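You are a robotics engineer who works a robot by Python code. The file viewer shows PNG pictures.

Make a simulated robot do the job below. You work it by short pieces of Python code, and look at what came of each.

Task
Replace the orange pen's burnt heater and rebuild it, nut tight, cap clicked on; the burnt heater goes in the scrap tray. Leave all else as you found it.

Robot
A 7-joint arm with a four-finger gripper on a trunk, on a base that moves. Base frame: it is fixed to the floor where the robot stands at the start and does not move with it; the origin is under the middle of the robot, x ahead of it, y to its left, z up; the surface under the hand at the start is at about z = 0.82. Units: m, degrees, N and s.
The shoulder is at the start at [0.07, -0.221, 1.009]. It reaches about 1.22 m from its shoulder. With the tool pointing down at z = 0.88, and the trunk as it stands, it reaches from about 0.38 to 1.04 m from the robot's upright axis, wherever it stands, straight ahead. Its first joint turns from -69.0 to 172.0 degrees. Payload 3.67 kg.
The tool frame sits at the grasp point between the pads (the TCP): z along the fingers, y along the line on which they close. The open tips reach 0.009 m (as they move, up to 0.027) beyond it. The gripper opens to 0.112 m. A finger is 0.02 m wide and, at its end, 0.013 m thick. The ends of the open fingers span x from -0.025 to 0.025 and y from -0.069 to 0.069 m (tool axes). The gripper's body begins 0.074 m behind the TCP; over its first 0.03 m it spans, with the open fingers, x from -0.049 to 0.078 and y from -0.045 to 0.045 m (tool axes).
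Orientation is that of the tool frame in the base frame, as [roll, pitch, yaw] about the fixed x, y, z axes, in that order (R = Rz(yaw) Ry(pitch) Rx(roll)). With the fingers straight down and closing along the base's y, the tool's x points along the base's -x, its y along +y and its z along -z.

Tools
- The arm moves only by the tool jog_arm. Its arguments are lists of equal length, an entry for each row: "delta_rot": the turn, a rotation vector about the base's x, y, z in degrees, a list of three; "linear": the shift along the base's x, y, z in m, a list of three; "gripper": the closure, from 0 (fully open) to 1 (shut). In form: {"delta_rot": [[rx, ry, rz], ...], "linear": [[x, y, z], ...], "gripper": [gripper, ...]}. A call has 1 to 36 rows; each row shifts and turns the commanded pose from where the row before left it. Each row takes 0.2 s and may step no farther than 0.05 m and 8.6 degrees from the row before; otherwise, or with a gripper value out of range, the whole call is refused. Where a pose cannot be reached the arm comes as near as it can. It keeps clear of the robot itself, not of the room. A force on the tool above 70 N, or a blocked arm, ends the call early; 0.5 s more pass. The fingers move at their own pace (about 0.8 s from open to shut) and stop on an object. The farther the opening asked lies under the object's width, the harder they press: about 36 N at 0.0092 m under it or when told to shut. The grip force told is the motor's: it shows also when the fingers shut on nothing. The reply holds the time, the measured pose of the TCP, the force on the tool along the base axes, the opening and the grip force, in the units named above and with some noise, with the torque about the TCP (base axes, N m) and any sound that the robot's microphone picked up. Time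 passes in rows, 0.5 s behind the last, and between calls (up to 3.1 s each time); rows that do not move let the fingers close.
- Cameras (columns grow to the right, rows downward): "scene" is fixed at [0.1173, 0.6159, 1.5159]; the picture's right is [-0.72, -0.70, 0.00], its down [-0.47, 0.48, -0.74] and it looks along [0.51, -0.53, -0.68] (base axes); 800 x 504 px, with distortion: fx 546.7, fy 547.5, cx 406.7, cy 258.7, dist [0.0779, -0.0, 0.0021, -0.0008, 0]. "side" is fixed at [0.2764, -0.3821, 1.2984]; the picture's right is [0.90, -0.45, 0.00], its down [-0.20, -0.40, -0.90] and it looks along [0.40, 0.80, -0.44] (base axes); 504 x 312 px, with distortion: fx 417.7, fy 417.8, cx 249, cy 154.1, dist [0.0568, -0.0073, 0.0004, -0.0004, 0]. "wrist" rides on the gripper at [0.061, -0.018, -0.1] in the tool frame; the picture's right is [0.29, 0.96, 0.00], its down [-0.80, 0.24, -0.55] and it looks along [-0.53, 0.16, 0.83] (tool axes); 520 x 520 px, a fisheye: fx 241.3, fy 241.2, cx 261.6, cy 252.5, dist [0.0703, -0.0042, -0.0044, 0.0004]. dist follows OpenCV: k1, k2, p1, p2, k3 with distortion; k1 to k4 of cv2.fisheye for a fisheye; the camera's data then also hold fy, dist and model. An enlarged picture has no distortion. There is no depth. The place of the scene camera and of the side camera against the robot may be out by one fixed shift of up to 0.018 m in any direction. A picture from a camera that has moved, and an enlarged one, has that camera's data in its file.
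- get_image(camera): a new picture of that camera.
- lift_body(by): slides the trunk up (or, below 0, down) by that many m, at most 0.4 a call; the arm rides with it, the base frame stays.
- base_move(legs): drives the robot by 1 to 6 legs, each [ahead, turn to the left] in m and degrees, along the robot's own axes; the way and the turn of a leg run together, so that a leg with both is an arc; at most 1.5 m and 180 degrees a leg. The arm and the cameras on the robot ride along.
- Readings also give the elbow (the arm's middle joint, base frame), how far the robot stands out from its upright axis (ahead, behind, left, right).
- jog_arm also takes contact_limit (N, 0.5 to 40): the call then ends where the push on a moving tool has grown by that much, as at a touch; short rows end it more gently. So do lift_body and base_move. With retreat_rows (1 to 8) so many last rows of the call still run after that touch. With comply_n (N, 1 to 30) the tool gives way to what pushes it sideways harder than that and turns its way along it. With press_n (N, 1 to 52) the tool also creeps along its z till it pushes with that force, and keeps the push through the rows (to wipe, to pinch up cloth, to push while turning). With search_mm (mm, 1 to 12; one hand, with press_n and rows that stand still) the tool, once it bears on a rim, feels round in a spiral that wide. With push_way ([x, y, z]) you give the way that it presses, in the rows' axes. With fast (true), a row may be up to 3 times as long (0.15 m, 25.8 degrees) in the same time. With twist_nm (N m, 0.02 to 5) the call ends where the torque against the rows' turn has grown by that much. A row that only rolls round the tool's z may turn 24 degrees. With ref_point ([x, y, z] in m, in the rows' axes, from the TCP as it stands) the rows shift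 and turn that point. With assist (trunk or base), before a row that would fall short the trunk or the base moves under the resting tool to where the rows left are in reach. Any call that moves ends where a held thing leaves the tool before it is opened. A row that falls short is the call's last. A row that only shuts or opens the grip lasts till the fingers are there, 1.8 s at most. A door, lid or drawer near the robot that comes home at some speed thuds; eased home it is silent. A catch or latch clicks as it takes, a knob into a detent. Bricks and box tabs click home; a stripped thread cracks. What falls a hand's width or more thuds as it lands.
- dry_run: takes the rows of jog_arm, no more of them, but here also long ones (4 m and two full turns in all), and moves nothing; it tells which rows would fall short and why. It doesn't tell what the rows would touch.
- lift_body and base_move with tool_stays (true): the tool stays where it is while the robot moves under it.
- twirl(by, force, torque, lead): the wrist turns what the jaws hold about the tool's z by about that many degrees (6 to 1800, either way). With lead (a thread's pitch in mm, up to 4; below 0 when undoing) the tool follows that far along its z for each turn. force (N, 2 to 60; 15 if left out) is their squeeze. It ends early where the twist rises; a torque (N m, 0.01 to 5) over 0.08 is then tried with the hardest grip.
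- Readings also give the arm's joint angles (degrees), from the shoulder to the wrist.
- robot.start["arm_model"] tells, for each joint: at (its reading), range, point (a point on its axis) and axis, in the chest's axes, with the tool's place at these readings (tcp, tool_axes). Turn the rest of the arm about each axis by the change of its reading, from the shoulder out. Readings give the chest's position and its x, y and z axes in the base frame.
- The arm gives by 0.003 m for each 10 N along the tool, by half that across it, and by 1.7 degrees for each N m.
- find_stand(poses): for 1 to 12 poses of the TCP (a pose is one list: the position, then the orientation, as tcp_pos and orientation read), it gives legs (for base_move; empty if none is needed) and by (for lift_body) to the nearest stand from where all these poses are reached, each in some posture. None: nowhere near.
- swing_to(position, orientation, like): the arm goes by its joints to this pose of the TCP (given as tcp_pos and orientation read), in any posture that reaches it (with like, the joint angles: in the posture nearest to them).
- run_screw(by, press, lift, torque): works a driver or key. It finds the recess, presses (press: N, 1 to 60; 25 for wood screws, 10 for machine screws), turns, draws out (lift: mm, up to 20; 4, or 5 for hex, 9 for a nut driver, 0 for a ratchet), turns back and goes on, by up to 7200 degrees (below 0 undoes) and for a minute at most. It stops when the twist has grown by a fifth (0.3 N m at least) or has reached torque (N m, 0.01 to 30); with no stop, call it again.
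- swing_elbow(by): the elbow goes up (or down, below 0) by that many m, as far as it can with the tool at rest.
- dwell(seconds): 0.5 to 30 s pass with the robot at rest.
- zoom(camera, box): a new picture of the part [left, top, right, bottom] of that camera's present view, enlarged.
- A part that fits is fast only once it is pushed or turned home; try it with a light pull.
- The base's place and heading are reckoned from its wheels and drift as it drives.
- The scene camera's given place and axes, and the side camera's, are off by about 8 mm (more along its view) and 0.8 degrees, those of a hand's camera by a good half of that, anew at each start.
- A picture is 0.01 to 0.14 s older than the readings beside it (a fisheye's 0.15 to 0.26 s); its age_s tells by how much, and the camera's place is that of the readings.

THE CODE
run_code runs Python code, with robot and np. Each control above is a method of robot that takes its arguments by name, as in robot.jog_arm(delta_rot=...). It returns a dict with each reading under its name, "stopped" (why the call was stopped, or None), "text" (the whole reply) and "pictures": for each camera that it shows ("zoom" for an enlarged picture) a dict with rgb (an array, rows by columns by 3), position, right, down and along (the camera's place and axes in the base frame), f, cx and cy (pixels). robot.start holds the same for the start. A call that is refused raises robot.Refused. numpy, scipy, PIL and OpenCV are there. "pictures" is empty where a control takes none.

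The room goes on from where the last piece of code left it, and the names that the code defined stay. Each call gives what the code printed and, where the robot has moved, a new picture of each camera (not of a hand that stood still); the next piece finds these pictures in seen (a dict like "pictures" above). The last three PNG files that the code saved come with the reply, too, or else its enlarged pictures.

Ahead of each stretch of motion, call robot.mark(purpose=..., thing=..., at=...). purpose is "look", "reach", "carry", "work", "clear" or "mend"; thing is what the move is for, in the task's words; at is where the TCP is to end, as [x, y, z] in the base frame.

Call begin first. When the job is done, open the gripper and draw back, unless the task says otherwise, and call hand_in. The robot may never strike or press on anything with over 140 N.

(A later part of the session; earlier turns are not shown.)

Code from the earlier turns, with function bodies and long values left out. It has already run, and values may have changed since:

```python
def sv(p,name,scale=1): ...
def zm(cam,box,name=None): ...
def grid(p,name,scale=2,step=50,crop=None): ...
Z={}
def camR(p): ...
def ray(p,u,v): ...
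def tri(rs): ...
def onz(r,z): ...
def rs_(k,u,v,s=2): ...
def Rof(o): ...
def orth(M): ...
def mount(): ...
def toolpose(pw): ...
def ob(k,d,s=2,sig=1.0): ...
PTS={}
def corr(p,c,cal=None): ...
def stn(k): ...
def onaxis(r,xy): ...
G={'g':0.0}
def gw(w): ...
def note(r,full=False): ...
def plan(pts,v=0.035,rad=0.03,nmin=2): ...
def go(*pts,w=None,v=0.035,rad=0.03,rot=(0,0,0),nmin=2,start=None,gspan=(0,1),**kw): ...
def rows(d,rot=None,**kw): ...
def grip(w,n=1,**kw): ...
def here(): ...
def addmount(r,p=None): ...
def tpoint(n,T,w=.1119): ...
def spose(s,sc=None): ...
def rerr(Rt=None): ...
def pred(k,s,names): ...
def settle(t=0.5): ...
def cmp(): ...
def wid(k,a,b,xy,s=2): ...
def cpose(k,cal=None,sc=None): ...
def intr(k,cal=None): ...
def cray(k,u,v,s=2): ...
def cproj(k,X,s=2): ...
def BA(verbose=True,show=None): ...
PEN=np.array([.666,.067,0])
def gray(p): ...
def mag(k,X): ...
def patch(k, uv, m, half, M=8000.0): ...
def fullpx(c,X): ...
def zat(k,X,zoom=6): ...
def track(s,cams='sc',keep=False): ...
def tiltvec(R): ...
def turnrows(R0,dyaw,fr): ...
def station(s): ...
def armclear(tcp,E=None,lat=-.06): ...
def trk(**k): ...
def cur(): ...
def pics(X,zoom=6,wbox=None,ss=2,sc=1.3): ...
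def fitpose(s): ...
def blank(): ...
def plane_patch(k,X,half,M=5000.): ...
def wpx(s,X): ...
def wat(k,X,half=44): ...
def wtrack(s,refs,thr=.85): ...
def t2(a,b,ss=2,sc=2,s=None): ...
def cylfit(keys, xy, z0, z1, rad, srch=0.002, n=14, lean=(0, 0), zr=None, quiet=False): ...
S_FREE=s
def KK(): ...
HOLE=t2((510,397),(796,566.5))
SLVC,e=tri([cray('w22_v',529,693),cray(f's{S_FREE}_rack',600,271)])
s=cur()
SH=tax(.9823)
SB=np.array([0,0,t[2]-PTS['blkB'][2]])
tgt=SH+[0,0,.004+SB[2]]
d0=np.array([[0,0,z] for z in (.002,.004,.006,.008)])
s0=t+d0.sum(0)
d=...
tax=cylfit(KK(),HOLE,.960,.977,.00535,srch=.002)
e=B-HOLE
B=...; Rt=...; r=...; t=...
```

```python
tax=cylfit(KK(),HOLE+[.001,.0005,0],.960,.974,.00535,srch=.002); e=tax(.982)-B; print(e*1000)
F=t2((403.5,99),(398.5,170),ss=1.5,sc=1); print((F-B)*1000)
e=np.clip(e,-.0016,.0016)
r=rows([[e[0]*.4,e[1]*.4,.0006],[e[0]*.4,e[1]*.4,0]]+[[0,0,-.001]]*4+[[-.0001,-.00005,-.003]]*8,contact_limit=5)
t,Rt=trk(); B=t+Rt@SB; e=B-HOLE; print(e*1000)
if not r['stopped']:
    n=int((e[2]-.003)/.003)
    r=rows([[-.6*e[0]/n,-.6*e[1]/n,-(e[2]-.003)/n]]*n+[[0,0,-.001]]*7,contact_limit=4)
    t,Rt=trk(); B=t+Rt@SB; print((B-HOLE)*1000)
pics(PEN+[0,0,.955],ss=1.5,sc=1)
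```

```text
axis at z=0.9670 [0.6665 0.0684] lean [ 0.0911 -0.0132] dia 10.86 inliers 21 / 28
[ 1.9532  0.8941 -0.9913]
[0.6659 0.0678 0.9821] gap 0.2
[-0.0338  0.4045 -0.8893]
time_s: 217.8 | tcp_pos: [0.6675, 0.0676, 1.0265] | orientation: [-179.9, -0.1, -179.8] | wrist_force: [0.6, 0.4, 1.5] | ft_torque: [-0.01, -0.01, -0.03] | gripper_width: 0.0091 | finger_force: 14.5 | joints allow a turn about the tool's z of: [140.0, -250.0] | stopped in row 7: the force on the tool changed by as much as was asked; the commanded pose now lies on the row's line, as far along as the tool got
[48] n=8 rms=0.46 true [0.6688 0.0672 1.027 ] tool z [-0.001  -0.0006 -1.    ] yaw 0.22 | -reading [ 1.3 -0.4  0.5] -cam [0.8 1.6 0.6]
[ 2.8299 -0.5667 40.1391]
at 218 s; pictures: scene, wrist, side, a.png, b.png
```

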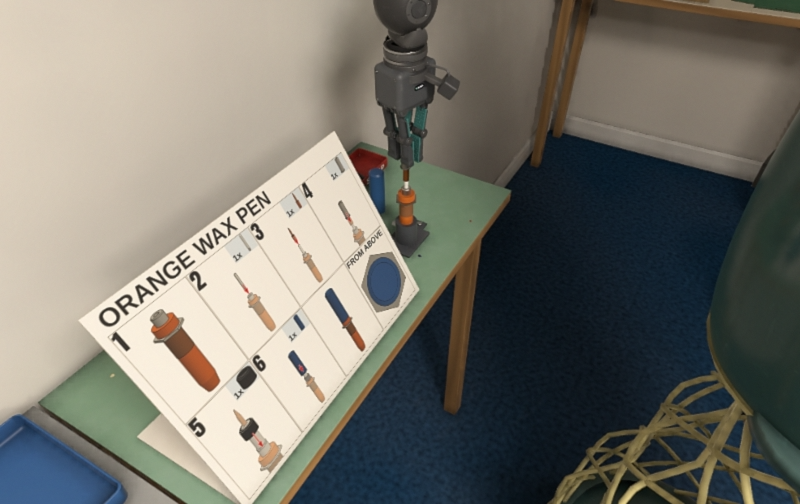

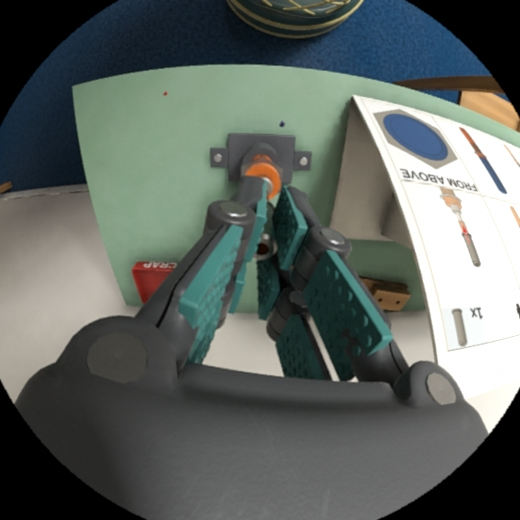

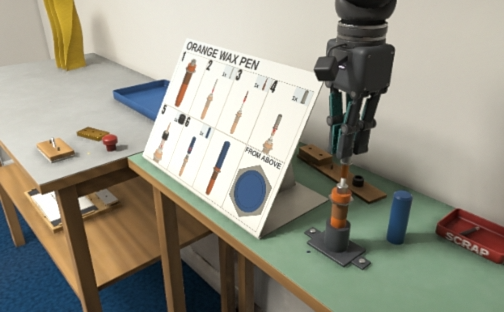

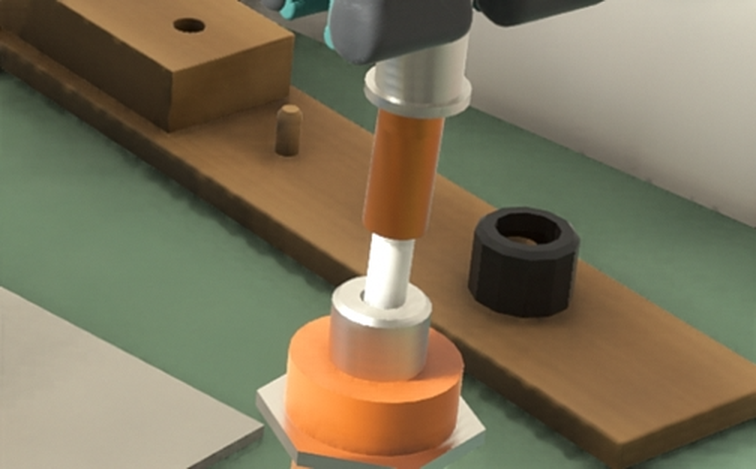

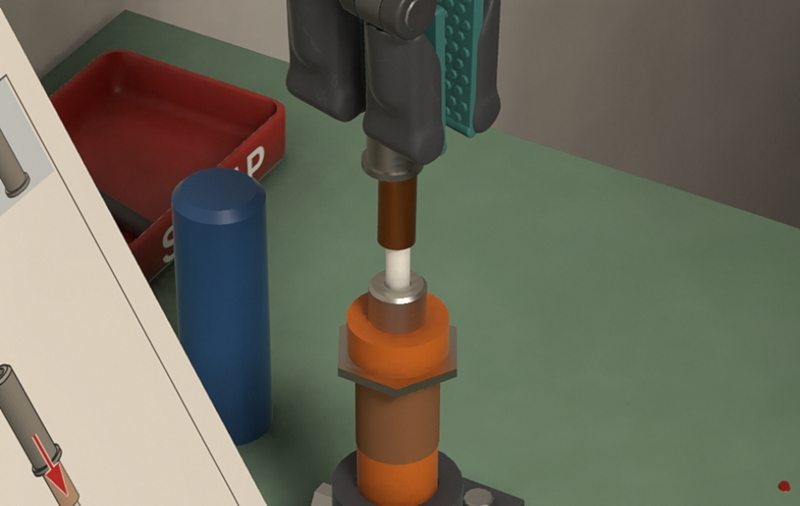

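```python
tax=cylfit(KK(),HOLE+[.001,-.0005,0],.960,.974,.00535,srch=.002); print((tax(.982)-B)*1000)
robot.mark(purpose='mend',thing='sleeve',at=[.6665,.0675,1.028])
r=rows([[-.0005,0,.0012],[-.0012,0,0]]); note(robot.dwell(seconds=.5))
t,Rt=trk(); B=t+Rt@SB; print((B-HOLE)*1000); pics(PEN+[0,0,.97],ss=2,sc=2)
tax=cylfit(KK(),HOLE+[.0005,-.0003,0],.960,.975,.00535,srch=.002); print((tax(.982)-B)*1000)
```

```text
axis at z=0.9670 [0.6669 0.0671] lean [ 0.0501 -0.071 ] dia 10.85 inliers 26 / 28
[-1.1421 -1.0933 -1.0819]
time_s: 218.7 | tcp_pos: [0.6667, 0.069, 1.0278] | orientation: [-179.9, -0.1, -179.8] | wrist_force: [0.0, 0.1, 0.6] | ft_torque: [-0.04, -0.03, 0.04] | gripper_width: 0.0091 | finger_force: 14.5 | joints allow a turn about the tool's z of: [140.0, -250.0]
time_s: 219.2 | tcp_pos: [0.6668, 0.069, 1.0277] | orientation: [-179.9, -0.1, -179.8] | wrist_force: [-0.6, 1.1, -0.5] | mean force: [-0.34, -0.32, -0.5] | ft_torque: [-0.02, -0.01, -0.01] | gripper_width: 0.0091 | finger_force: 15.1
[49] n=8 rms=0.50 true [0.6673 0.0685 1.0279] tool z [-0.0016 -0.     -1.    ] yaw 0.24 | -reading [ 0.5 -0.5  0.2] -cam [1.1 0.7 0.4]
[ 1.2451  0.8553 41.0609]
axis at z=0.9675 [0.6664 0.0677] lean [-0.0015  0.0009] dia 10.83 inliers 23 / 28
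[-0.8424 -0.8814 -2.0037]
at 219 s; pictures: scene, wrist, side, a.png, b.png
```

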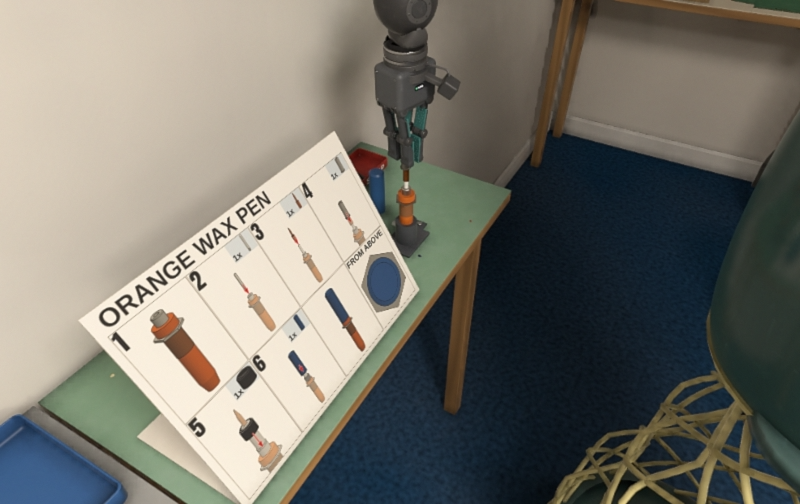

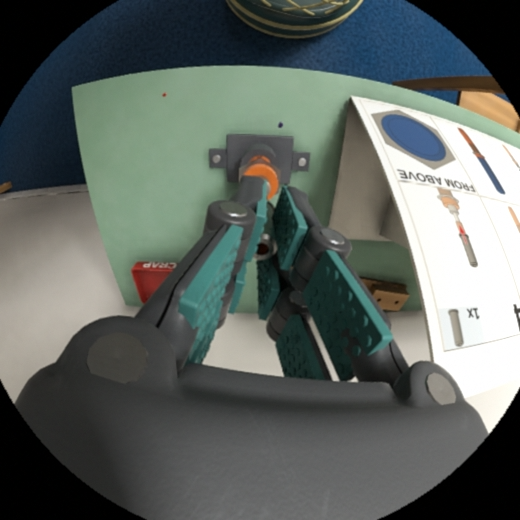

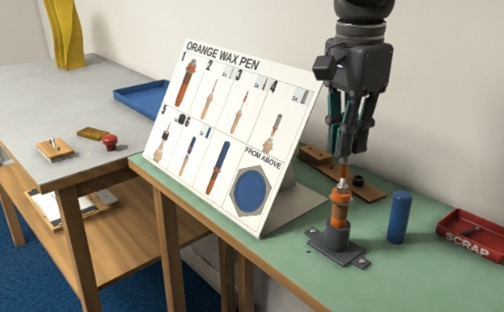

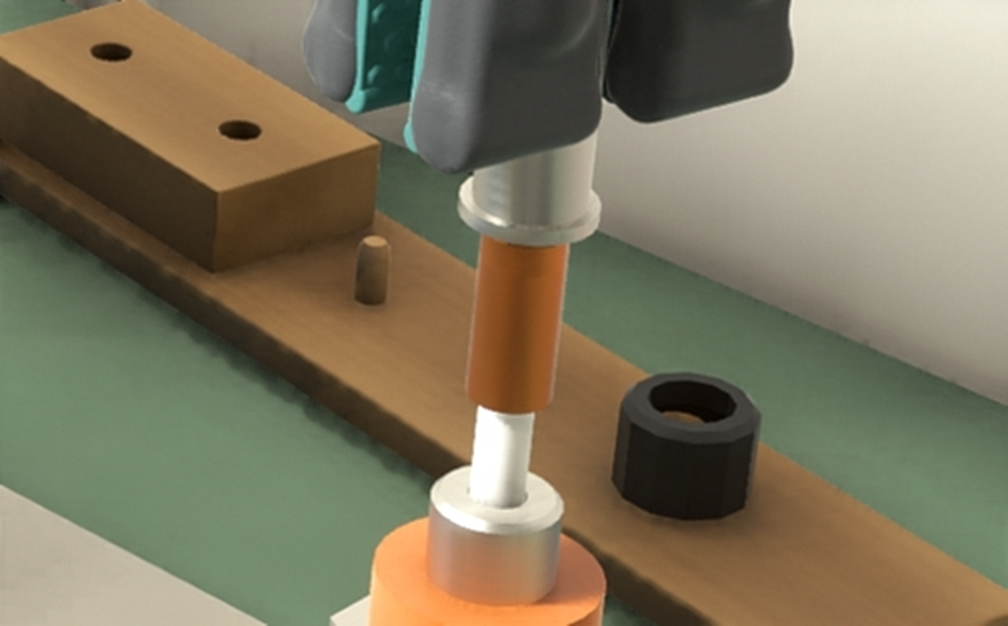

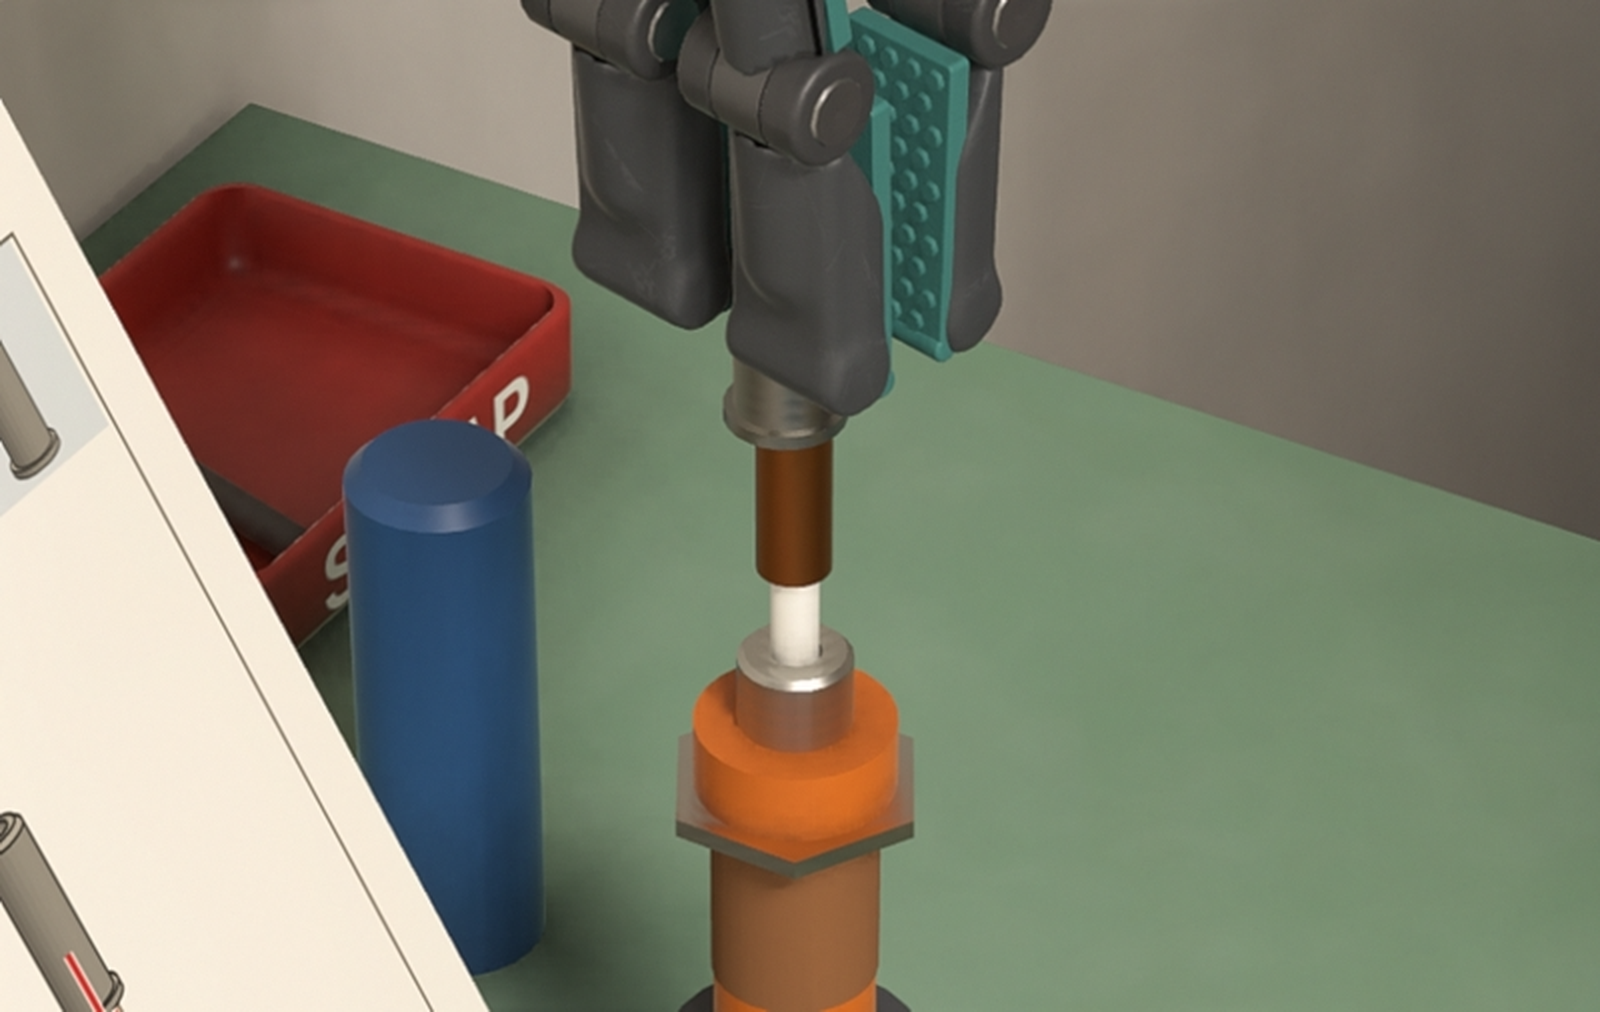

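```python
F=t2((529.5,216),(785,416)); print((F-B)*1000); SB[:2]=.5*(Rt.T@(F-t))[:2]; B=t+Rt@SB
robot.mark(purpose='carry',thing='sleeve',at=[.666,.0677,.9868])
e=(tax(.982)-B)[:2]
for i in range(3):
    r=rows([[.6*e[0],.6*e[1],0]]); robot.dwell(seconds=.5)
    t,Rt=trk(); B=t+Rt@SB; pics(PEN+[0,0,.97],ss=1,sc=.7); tax=cylfit(KK(),tax(.9675),.960,.975,.00535,srch=.0015); e=(tax(.98)-B)[:2]; print(e*1000,B[2])
    if np.linalg.norm(e)<.00065:
        r=rows([[.4*e[0],.4*e[1],-.0035],[0,0,-.003]],contact_limit=6); t,Rt=trk(); B=t+Rt@SB; print((B-HOLE)*1000); break
pics(PEN+[0,0,.97],ss=1.5,sc=1)
```

```text
[0.6672 0.0688 0.9831] gap 0.1
[-0.0171  0.2076 -0.8539]
time_s: 219.5 | tcp_pos: [0.6679, 0.0683, 1.0288] | orientation: [-179.9, -0.1, -179.8] | wrist_force: [-0.5, -0.3, -0.5] | ft_torque: [-0.02, 0.0, 0.01] | gripper_width: 0.0091 | finger_force: 14.7 | joints allow a turn about the tool's z of: [140.0, -250.0]
[50] n=8 rms=0.53 true [0.6669 0.0672 1.0285] tool z [-0.0008 -0.0003 -1.    ] yaw 0.23 | -reading [-1.  -1.1 -0.3] -cam [ 0.7  0.6 -0. ]
axis at z=0.9675 [0.6664 0.0676] lean [-0.0012  0.0008] dia 10.84 inliers 24 / 28
[-0.5024  0.3652] 0.9846765548875996
time_s: 220.8 | tcp_pos: [0.6654, 0.0666, 1.0214] | orientation: [-179.9, -0.1, -179.8] | wrist_force: [0.1, -0.4, 0.1] | ft_torque: [0.02, 0.04, -0.04] | gripper_width: 0.0091 | finger_force: 14.2 | joints allow a turn about the tool's z of: [140.0, -250.0]
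[51] n=8 rms=0.43 true [0.6666 0.0674 1.0215] tool z [-0.0016 -0.0005 -1.    ] yaw 0.19 | -reading [1.2 0.8 0.1] -cam [ 0.2 -0.6  1.1]
[ 0.5498 -0.1892 34.7001]
at 221 s; pictures: scene, wrist, side, a.png, b.png
```

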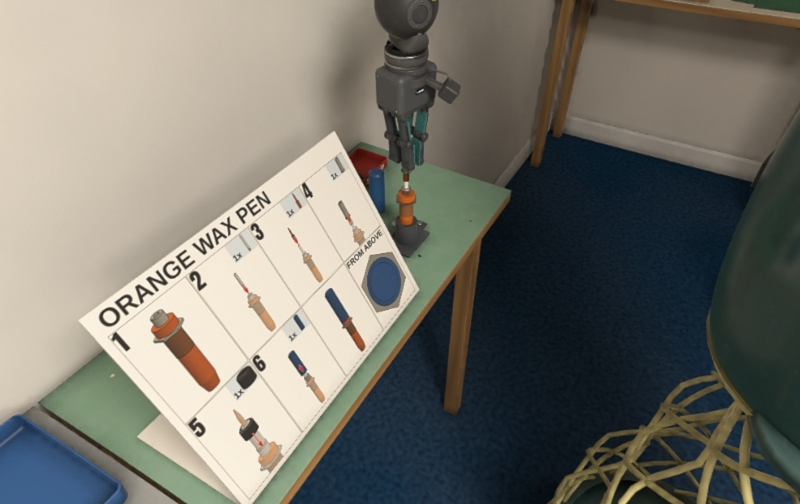

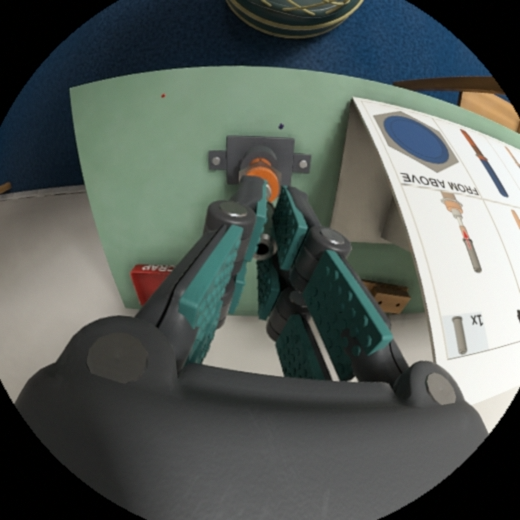

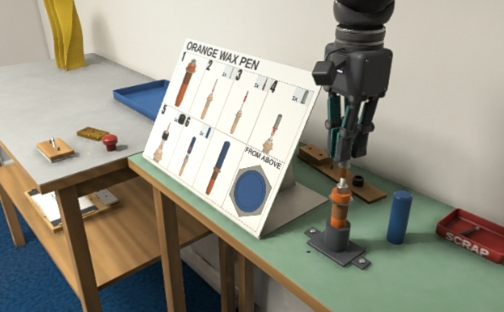

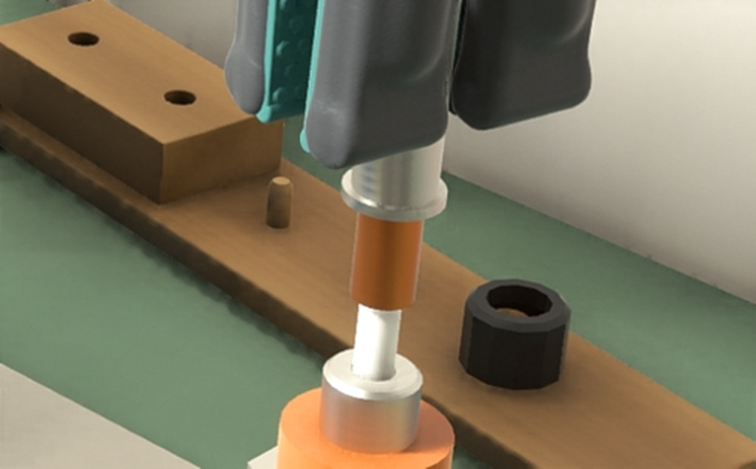

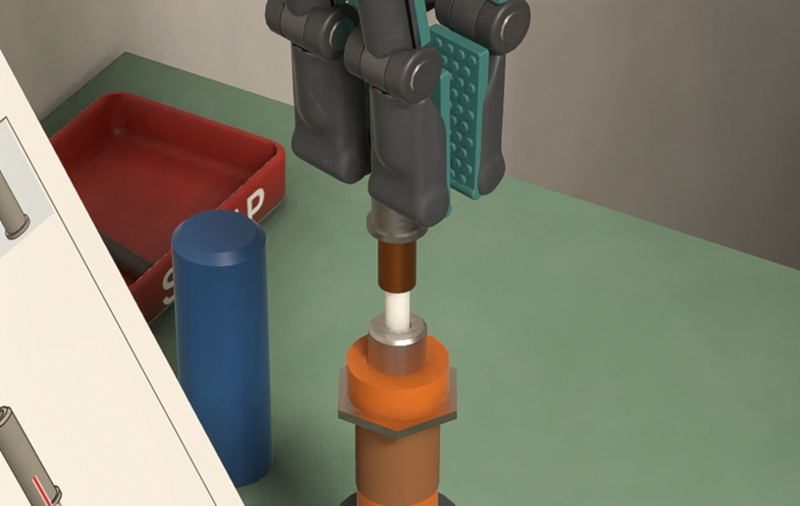

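```python
r=rows([[-.0003/8,.0001/8,-.004]]*8,contact_limit=5)
t,Rt=trk(); B=t+Rt@SB; e=HOLE-B; print(-e*1000)
if not r['stopped']:
    r=rows([[.6*e[0],.6*e[1],-.0008]]+[[0,0,-.0012]]*4,contact_limit=4)
    t,Rt=trk(); B=t+Rt@SB; print((B-HOLE)*1000)
pics(PEN+[0,0,.95],ss=2,sc=1.3)
```

```text
time_s: 222.9 | tcp_pos: [0.666, 0.0698, 0.9898] | orientation: [-179.9, -0.1, -179.8] | wrist_force: [0.4, -0.9, 0.0] | ft_torque: [-0.02, -0.02, 0.01] | gripper_width: 0.0084 | finger_force: 14.4 | joints allow a turn about the tool's z of: [140.0, -250.0]
[52] n=8 rms=0.45 true [0.6657 0.0691 0.9896] tool z [-0.001  -0.0003 -1.    ] yaw 0.26 | -reading [-0.3 -0.7 -0.2] -cam [-0.1 -0.9  0.4]
[-0.3193  1.5228  2.7901]
time_s: 224.4 | tcp_pos: [0.6661, 0.0686, 0.9878] | orientation: [-179.9, -0.1, -179.8] | wrist_force: [0.2, 1.0, -0.2] | ft_torque: [-0.03, 0.01, -0.02] | gripper_width: 0.0084 | finger_force: 14.1 | joints allow a turn about the tool's z of: [140.0, -250.0] | stopped in row 5: the force on the tool changed by as much as was asked; the commanded pose now lies on the row's line, as far along as the tool got
[53] n=8 rms=0.51 true [0.6661 0.0677 0.9872] tool z [-0.0005 -0.0005 -1.    ] yaw 0.19 | -reading [ 0.  -0.9 -0.6] -cam [0.9 0.7 1.9]
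[0.136  0.1013 0.3992]
at 224 s; pictures: scene, wrist, side, a.png, b.png
```

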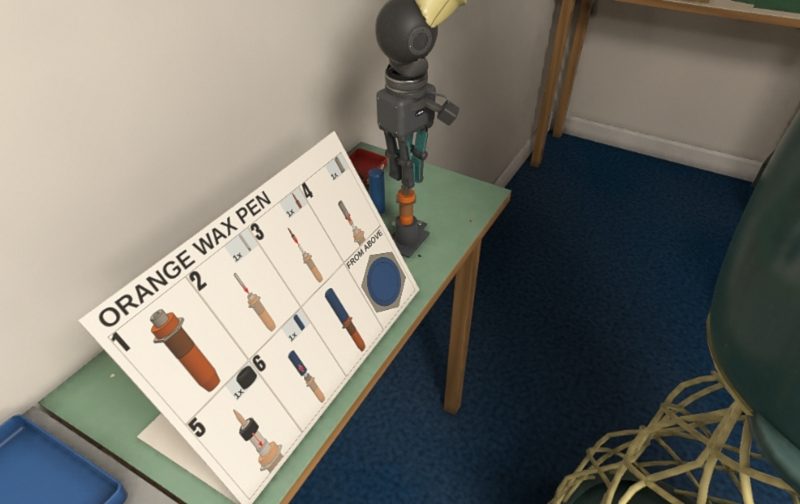

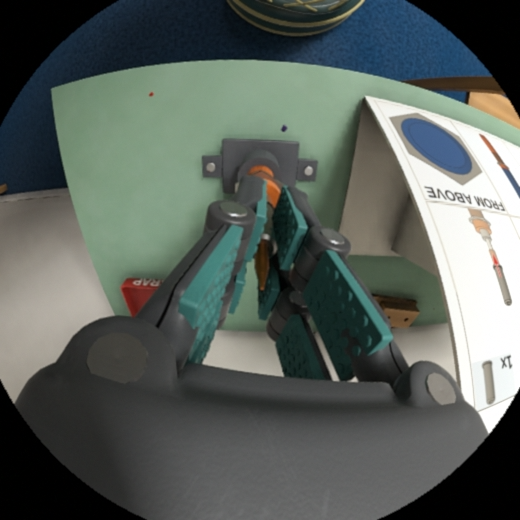

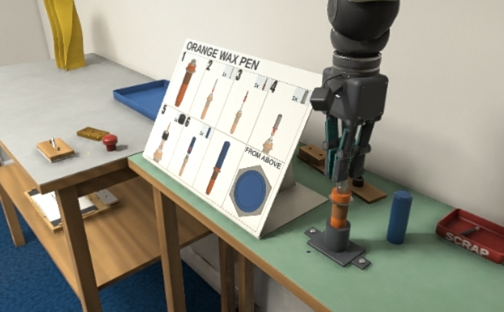

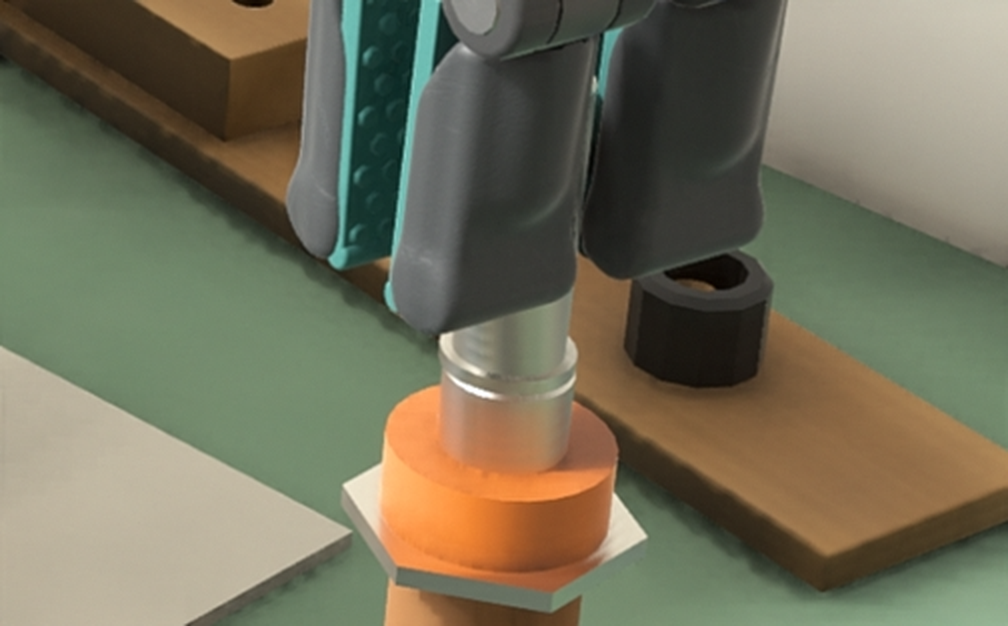

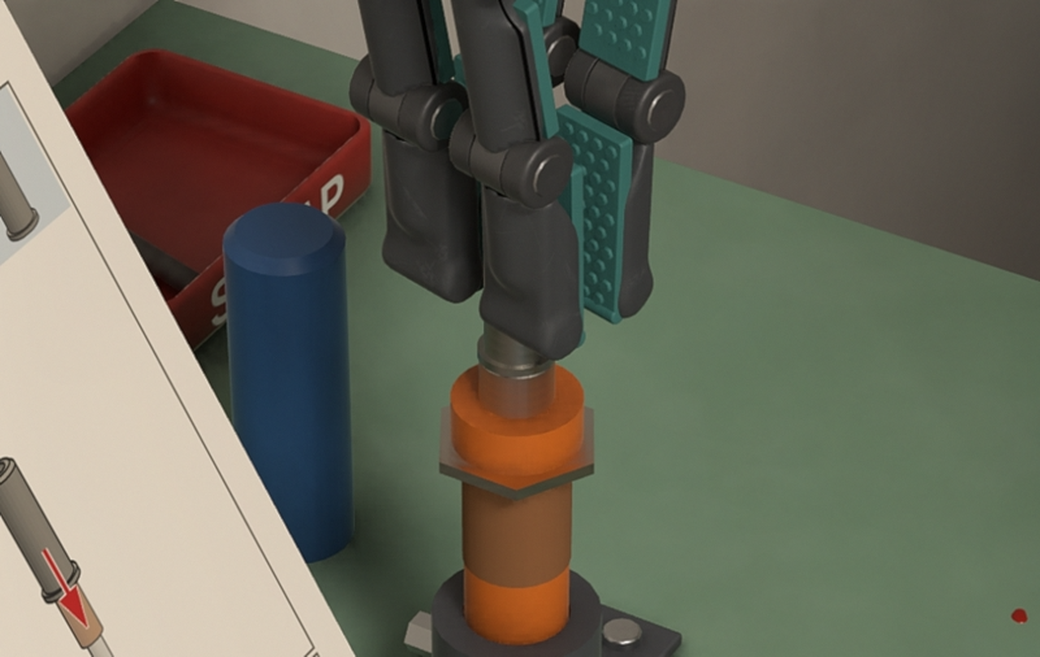

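```python
robot.mark(purpose='clear',thing='sleeve',at=[t[0],t[1],1.06])
r=grip(.022,n=1)
NUTC,e=tri([cray('w19_L',748,723),cray(f's{S_FREE}_rack',751,496)]); print(NUTC,e)
tgt=np.array([NUTC[0],NUTC[1],.860])
robot.mark(purpose='reach',thing='nut',at=[tgt[0],tgt[1],.857])
r=go(t+[0,0,.085],[.82,.075,1.04],[tgt[0],tgt[1],.93],tgt,v=.04,rad=.028,start=t,w=.034,gspan=(.1,.5)); note(robot.dwell(seconds=.5))
t,Rt=trk(); s=cur(); print('nut in tool',Rt.T@(NUTC-t))
pics(PEN+[0,0,.975],ss=1.5,sc=1); sax=cylfit(KK(),HOLE,.950,.980,.00735,srch=.0015)
Z[f'w{s}_v']=zm('wrist',[218,180,306,268]); sv(Z[f'w{s}_v'],'c.png',1); print(cproj(f'w{s}_v',NUTC,1),cproj(f'w{s}_v',t+Rt@[0,0,t[2]-.845],1))
```

```text
time_s: 225.0 | tcp_pos: [0.6655, 0.0686, 0.9878] | orientation: [-179.9, -0.1, -179.8] | wrist_force: [0.3, 0.3, 0.3] | mean force: [-0.25, 0.0, 0.19] | ft_torque: [-0.01, -0.02, 0.03] | gripper_width: 0.0222 | finger_force: 0.0 | joints allow a turn about the tool's z of: [140.0, -250.0]
[0.8258 0.2046 0.8447] [np.float64(0.1), np.float64(0.1)]
time_s: 228.3 | tcp_pos: [0.8268, 0.2029, 0.8615] | orientation: [180.0, -0.3, -179.7] | wrist_force: [0.0, 0.0, 0.0] | ft_torque: [-0.01, 0.03, 0.01] | gripper_width: 0.0341 | finger_force: 0.0 | joints allow a turn about the tool's z of: [130.0, -230.0]
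time_s: 228.8 | tcp_pos: [0.8267, 0.2029, 0.8619] | orientation: [180.0, -0.3, -179.7] | wrist_force: [-1.3, 0.4, -0.4] | mean force: [-0.17, -0.25, -0.02] | ft_torque: [-0.01, 0.02, 0.0] | gripper_width: 0.0341 | finger_force: 0.1
[54] n=5 rms=0.50 true [0.8272 0.2034 0.8609] tool z [-0.005   0.0012 -1.    ] yaw 0.15 | -reading [ 0.5  0.5 -1. ] -cam [2.2 0.7 0.4]
nut in tool [0.0012 0.0012 0.0162]
axis at z=0.9650 [0.6658 0.068 ] lean [ 0.0005 -0.0014] dia 14.66 inliers 28 / 28
[272.307  315.5975] [255.5576 325.5812]
at 229 s; pictures: scene, wrist, side, a.png, b.png, c.png
```

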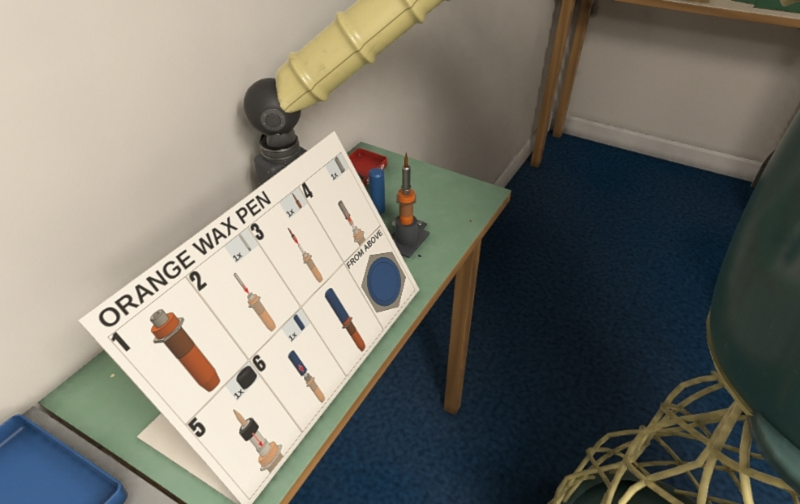

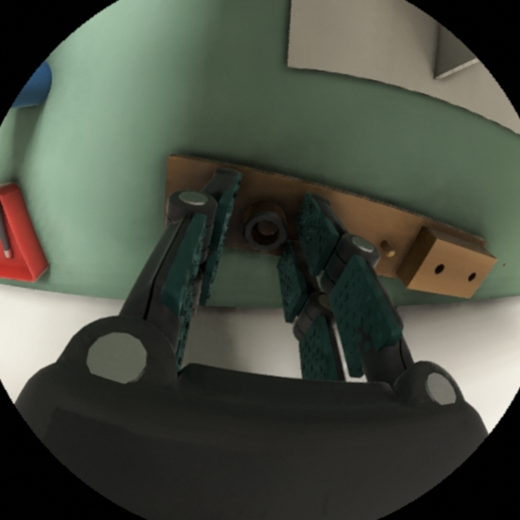

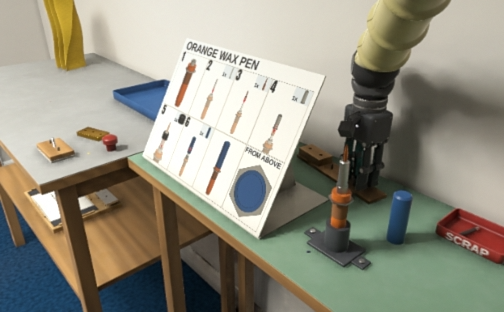

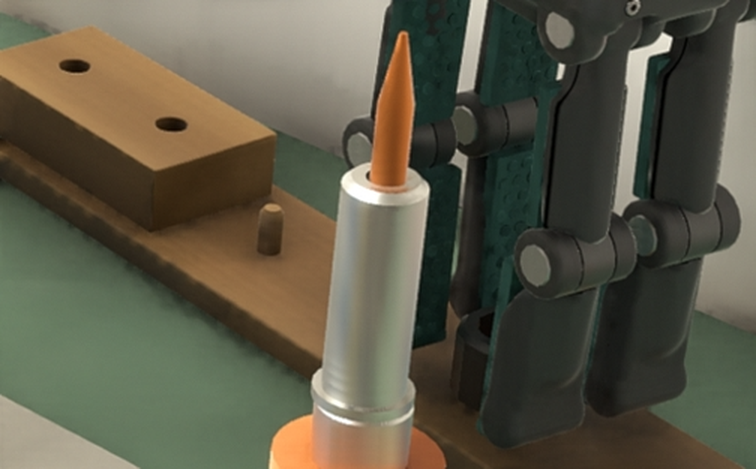

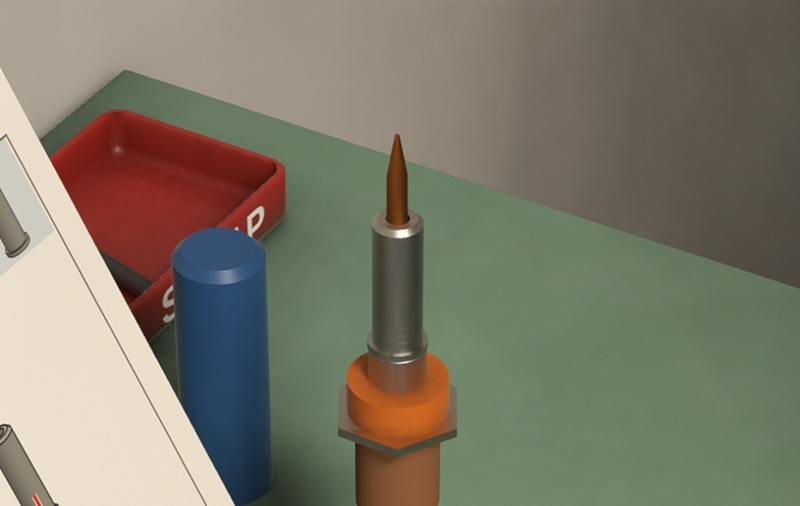

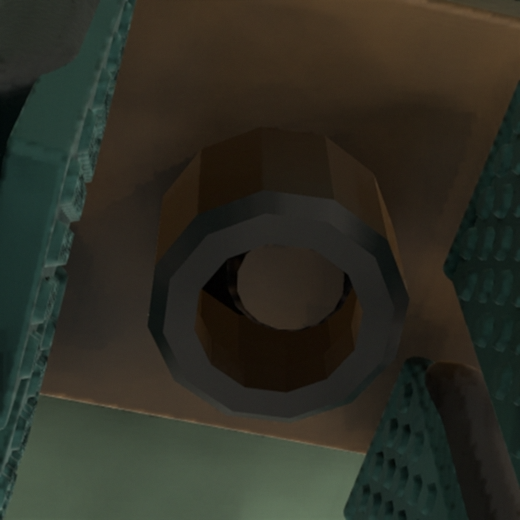

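```python
G['g']=gw(.028); r=rows([[-.0004,.0007,-.002],[-.0003,.0005,-.0015]],rot=[[0,-.08,0],[0,-.07,0]])
r=grip(.014,n=1); t,Rt=trk(); NB=np.array([0,0,t[2]-PTS['blkB'][2]]); print(NB)
assert .019<r['gripper_width']<.025
tgt=sax(.985)+[0,0,.003+NB[2]]
robot.mark(purpose='carry',thing='nut',at=[.666,.0677,.937+NB[2]])
d0=np.array([[0,0,z] for z in (.003,.006,.009)]); s0=t+d0.sum(0)
d=np.vstack([d0,plan([s0,s0+[0,0,.04],[.81,.075,1.03],[tgt[0],tgt[1],1.085],tgt+[0,0,.02]],v=.035,rad=.025),[[0,0,-.01],[0,0,-.006],[0,0,-.004]]])
r=rows(d); note(robot.dwell(seconds=.5))
t,Rt=trk(); B=t+Rt@NB; print((B-sax(.985))*1000); pics(PEN+[0,0,.98],ss=1,sc=.7); s=cur()
Z[f'w{s}_v']=zm('wrist',[218,170,306,258]); sv(Z[f'w{s}_v'],'c.png',1); print(cproj(f'w{s}_v',t+Rt@(NB-[0,0,.018]),1))
```

```text
time_s: 229.5 | tcp_pos: [0.8271, 0.2054, 0.8569] | orientation: [180.0, -0.3, -179.7] | wrist_force: [0.3, -0.7, 0.0] | ft_torque: [-0.03, -0.01, -0.03] | gripper_width: 0.0281 | finger_force: 0.1 | joints allow a turn about the tool's z of: [130.0, -230.0]
time_s: 230.1 | tcp_pos: [0.8273, 0.2055, 0.8574] | orientation: [-179.7, 0.0, -179.7] | wrist_force: [0.3, 0.2, -0.1] | mean force: [0.03, -0.19, 0.17] | ft_torque: [0.02, -0.02, 0.0] | gripper_width: 0.0212 | finger_force: 23.5 | joints allow a turn about the tool's z of: [130.0, -230.0]
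[55] n=5 rms=0.37 true [0.8269 0.2055 0.8566] tool z [ 0.0007 -0.0053 -1.    ] yaw 0.14 | -reading [-0.4  0.  -0.8] -cam [1.2 1.8 0.8]
[0.     0.     0.0297]
time_s: 234.6 | tcp_pos: [0.6645, 0.0678, 1.0164] | orientation: [-179.7, 0.0, -179.7] | wrist_force: [0.4, -0.2, 0.9] | ft_torque: [0.02, 0.03, -0.03] | gripper_width: 0.0212 | finger_force: 23.2 | joints allow a turn about the tool's z of: [140.0, -250.0]
time_s: 235.1 | tcp_pos: [0.6643, 0.0677, 1.0166] | orientation: [-179.7, 0.0, -179.7] | wrist_force: [-0.4, 0.2, -0.5] | mean force: [-0.12, 0.02, -0.39] | ft_torque: [-0.02, 0.03, -0.02] | gripper_width: 0.0212 | finger_force: 23.7
[56] n=8 rms=0.41 true [0.663  0.0672 1.017 ] tool z [ 0.0012 -0.0044 -1.    ] yaw 0.20 | -reading [-1.3 -0.5  0.4] -cam [0.2 1.1 0.4]
[-2.7956 -0.8732  2.3439]
[255.9698 407.9572]
at 235 s; pictures: scene, wrist, side, a.png, b.png, c.png
```

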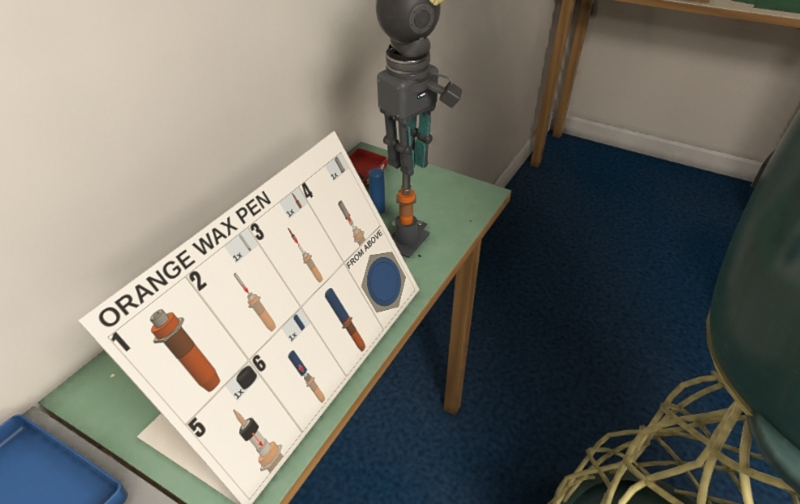

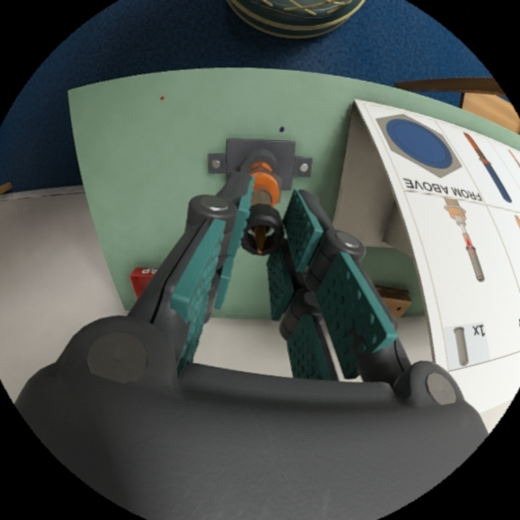

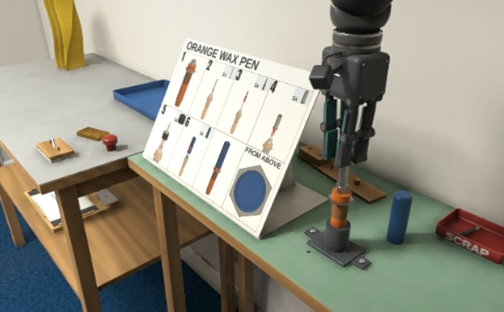

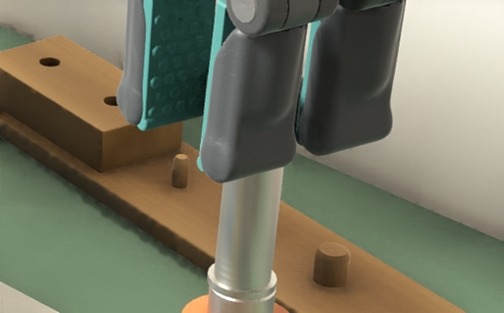

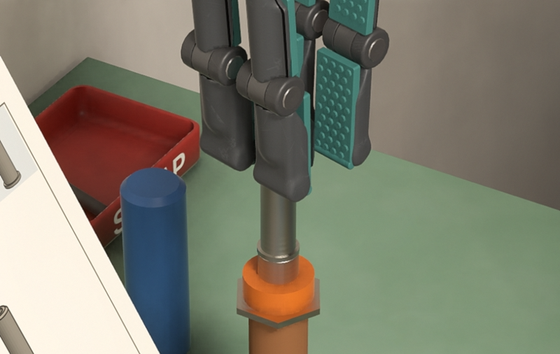

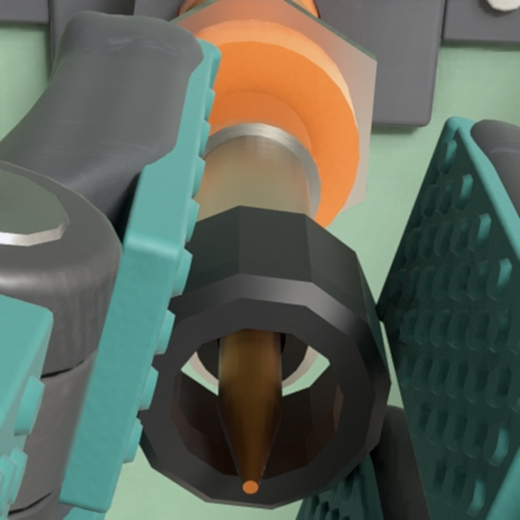

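```python
def err(target,off): t,Rt=trk(); B=t+Rt@off; e=np.r_[target[:2]-B[:2],0]; print('   err',(e[:2]*1000).round(2),'z',round(B[2],4)); return e,B
AX=sax(.97); e=np.r_[AX[:2]-B[:2],0]
r=rows([e*.8],rot=[[.12,0,0]]); e,B=err(AX,NB)
assert np.linalg.norm(e)<.0016
for dz,n in ((.011,3),(.010,3),(.018,4)):
    r=rows([e*.5+[0,0,-dz/n]]+[[0,0,-dz/n]]*(n-1),contact_limit=4); e,B=err(AX,NB)
    if r['stopped']: break
pics(PEN+[0,0,.95],ss=1.5,sc=.8); s=cur(); Z[f'w{s}_v']=zm('wrist',[208,165,316,273]); sv(Z[f'w{s}_v'],'c.png',1.3)
```

```text
time_s: 235.8 | tcp_pos: [0.6646, 0.07, 1.0177] | orientation: [179.8, 0.3, -179.6] | wrist_force: [-0.5, 0.4, 0.0] | ft_torque: [-0.02, 0.03, 0.0] | gripper_width: 0.0212 | finger_force: 23.4 | joints allow a turn about the tool's z of: [140.0, -250.0]
[57] n=8 rms=0.53 true [0.6658 0.0689 1.0172] tool z [ 0.0054  0.0012 -1.    ] yaw 0.36 | -reading [ 1.2 -1.1 -0.5] -cam [ 0.3  0.8 -0.5]
   err [-0.1  -0.98] z 0.9876
time_s: 236.7 | tcp_pos: [0.6652, 0.0684, 1.0056] | orientation: [179.8, 0.3, -179.6] | wrist_force: [-0.4, -0.6, 0.0] | ft_torque: [-0.01, 0.01, -0.01] | gripper_width: 0.0212 | finger_force: 23.1 | joints allow a turn about the tool's z of: [140.0, -250.0]
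[58] n=8 rms=0.38 true [0.6657 0.0687 1.0054] tool z [ 0.0055  0.0024 -1.    ] yaw 0.27 | -reading [ 0.5  0.3 -0.2] -cam [ 0.7 -0.8  0.9]
   err [-0.04 -0.79] z 0.9758
time_s: 237.7 | tcp_pos: [0.6657, 0.0695, 0.9953] | orientation: [179.8, 0.3, -179.6] | wrist_force: [0.3, -0.2, -0.9] | ft_torque: [0.0, 0.0, 0.03] | gripper_width: 0.0212 | finger_force: 22.8 | joints allow a turn about the tool's z of: [140.0, -250.0]
[59] n=8 rms=0.35 true [0.6656 0.0688 0.996 ] tool z [ 0.0057  0.0023 -1.    ] yaw 0.25 | -reading [-0.1 -0.7  0.7] -cam [0.9 0.4 1.1]
   err [ 0.07 -0.93] z 0.9663
time_s: 238.9 | tcp_pos: [0.6661, 0.0669, 0.9775] | orientation: [179.8, 0.2, -179.6] | wrist_force: [-0.2, 0.8, 0.7] | ft_torque: [-0.03, 0.02, -0.01] | gripper_width: 0.0212 | finger_force: 23.5 | joints allow a turn about the tool's z of: [140.0, -250.0]
[60] n=8 rms=0.39 true [0.6664 0.0676 0.9776] tool z [ 0.0046  0.0018 -1.    ] yaw 0.24 | -reading [0.3 0.7 0.1] -cam [0.3 0.5 1.2]
   err [-0.68  0.31] z 0.9479
at 239 s; pictures: scene, wrist, side, a.png, b.png, c.png
```

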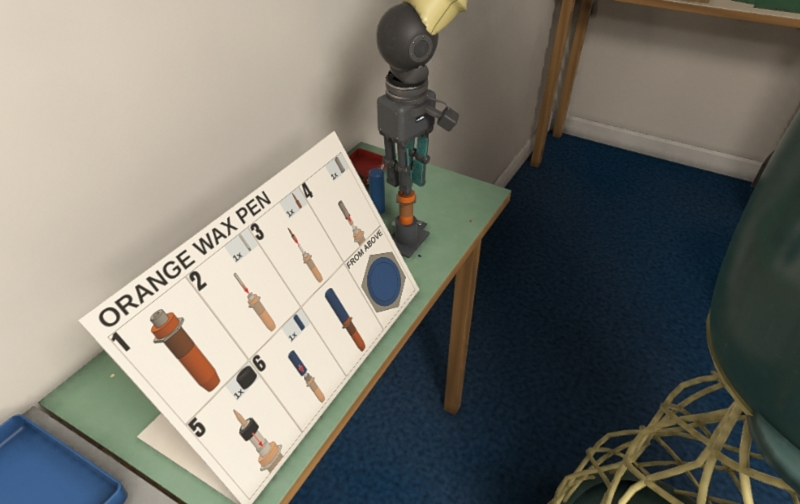

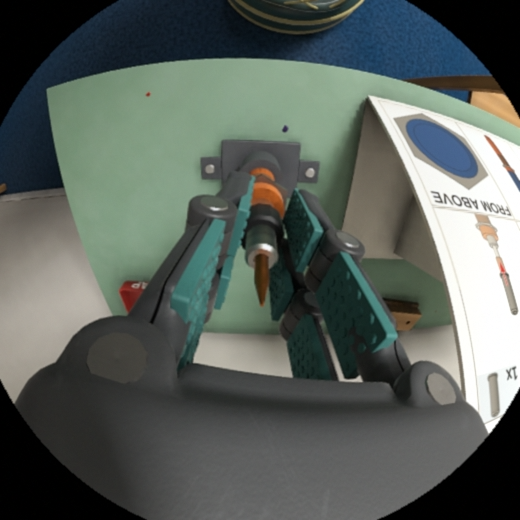

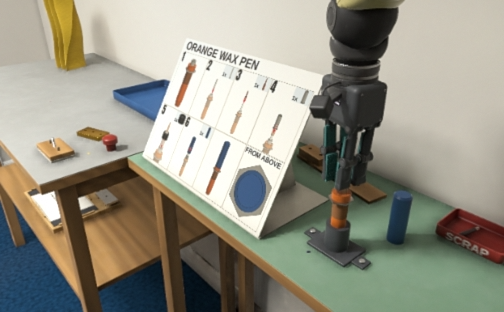

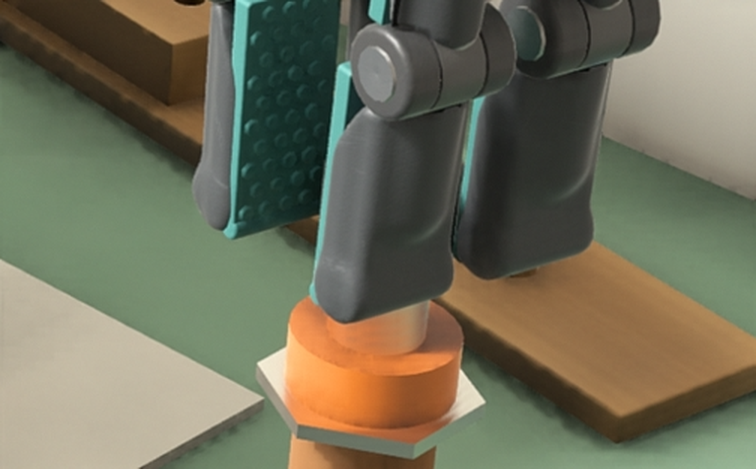

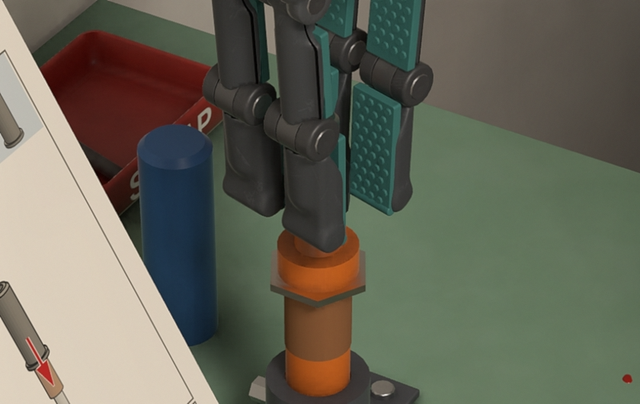

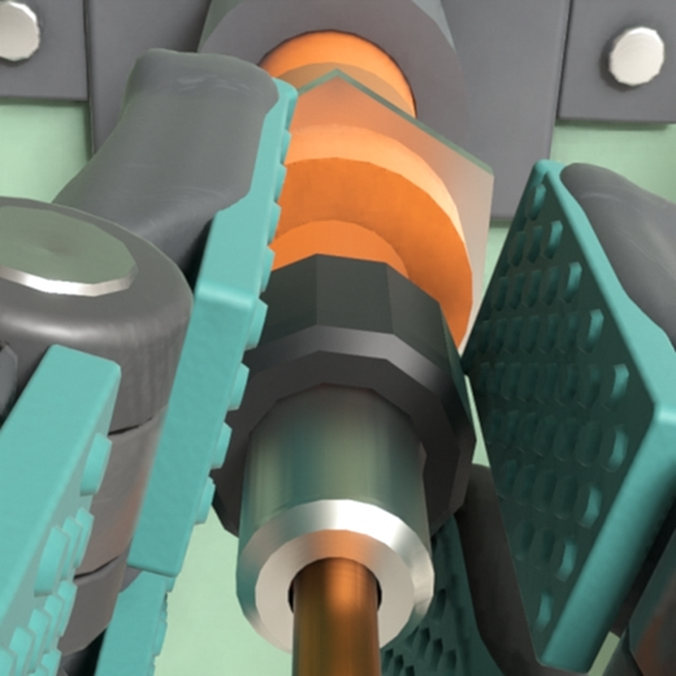

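```python
r=rows([[-.0004,.0001,-.002],[0,0,-.003],[0,0,-.003]]+[[0,0,-.0012]]*7,contact_limit=4); e,B=err(HOLE,NB)
pics(PEN+[0,0,.95],ss=1,sc=.6); s=cur(); Z[f'w{s}_v']=zm('wrist',[208,165,316,273]); sv(Z[f'w{s}_v'],'c.png',1.3)
```

```text
time_s: 241.1 | tcp_pos: [0.6654, 0.0668, 0.9656] | orientation: [179.8, 0.4, -179.8] | wrist_force: [2.7, 1.4, 0.0] | ft_torque: [0.03, -0.04, 0.02] | gripper_width: 0.0212 | finger_force: 23.4 | joints allow a turn about the tool's z of: [140.0, -250.0] | stopped in row 8: the force on the tool changed by as much as was asked; the commanded pose now lies on the row's line, as far along as the tool got
[61] n=8 rms=0.32 true [0.6658 0.0673 0.9661] tool z [ 0.0076  0.0033 -1.    ] yaw 0.20 | -reading [0.4 0.5 0.5] -cam [ 1.   0.7 -0.3]
   err [-0.08  0.29] z 0.9365
at 241 s; pictures: scene, wrist, side, a.png, b.png, c.png
```

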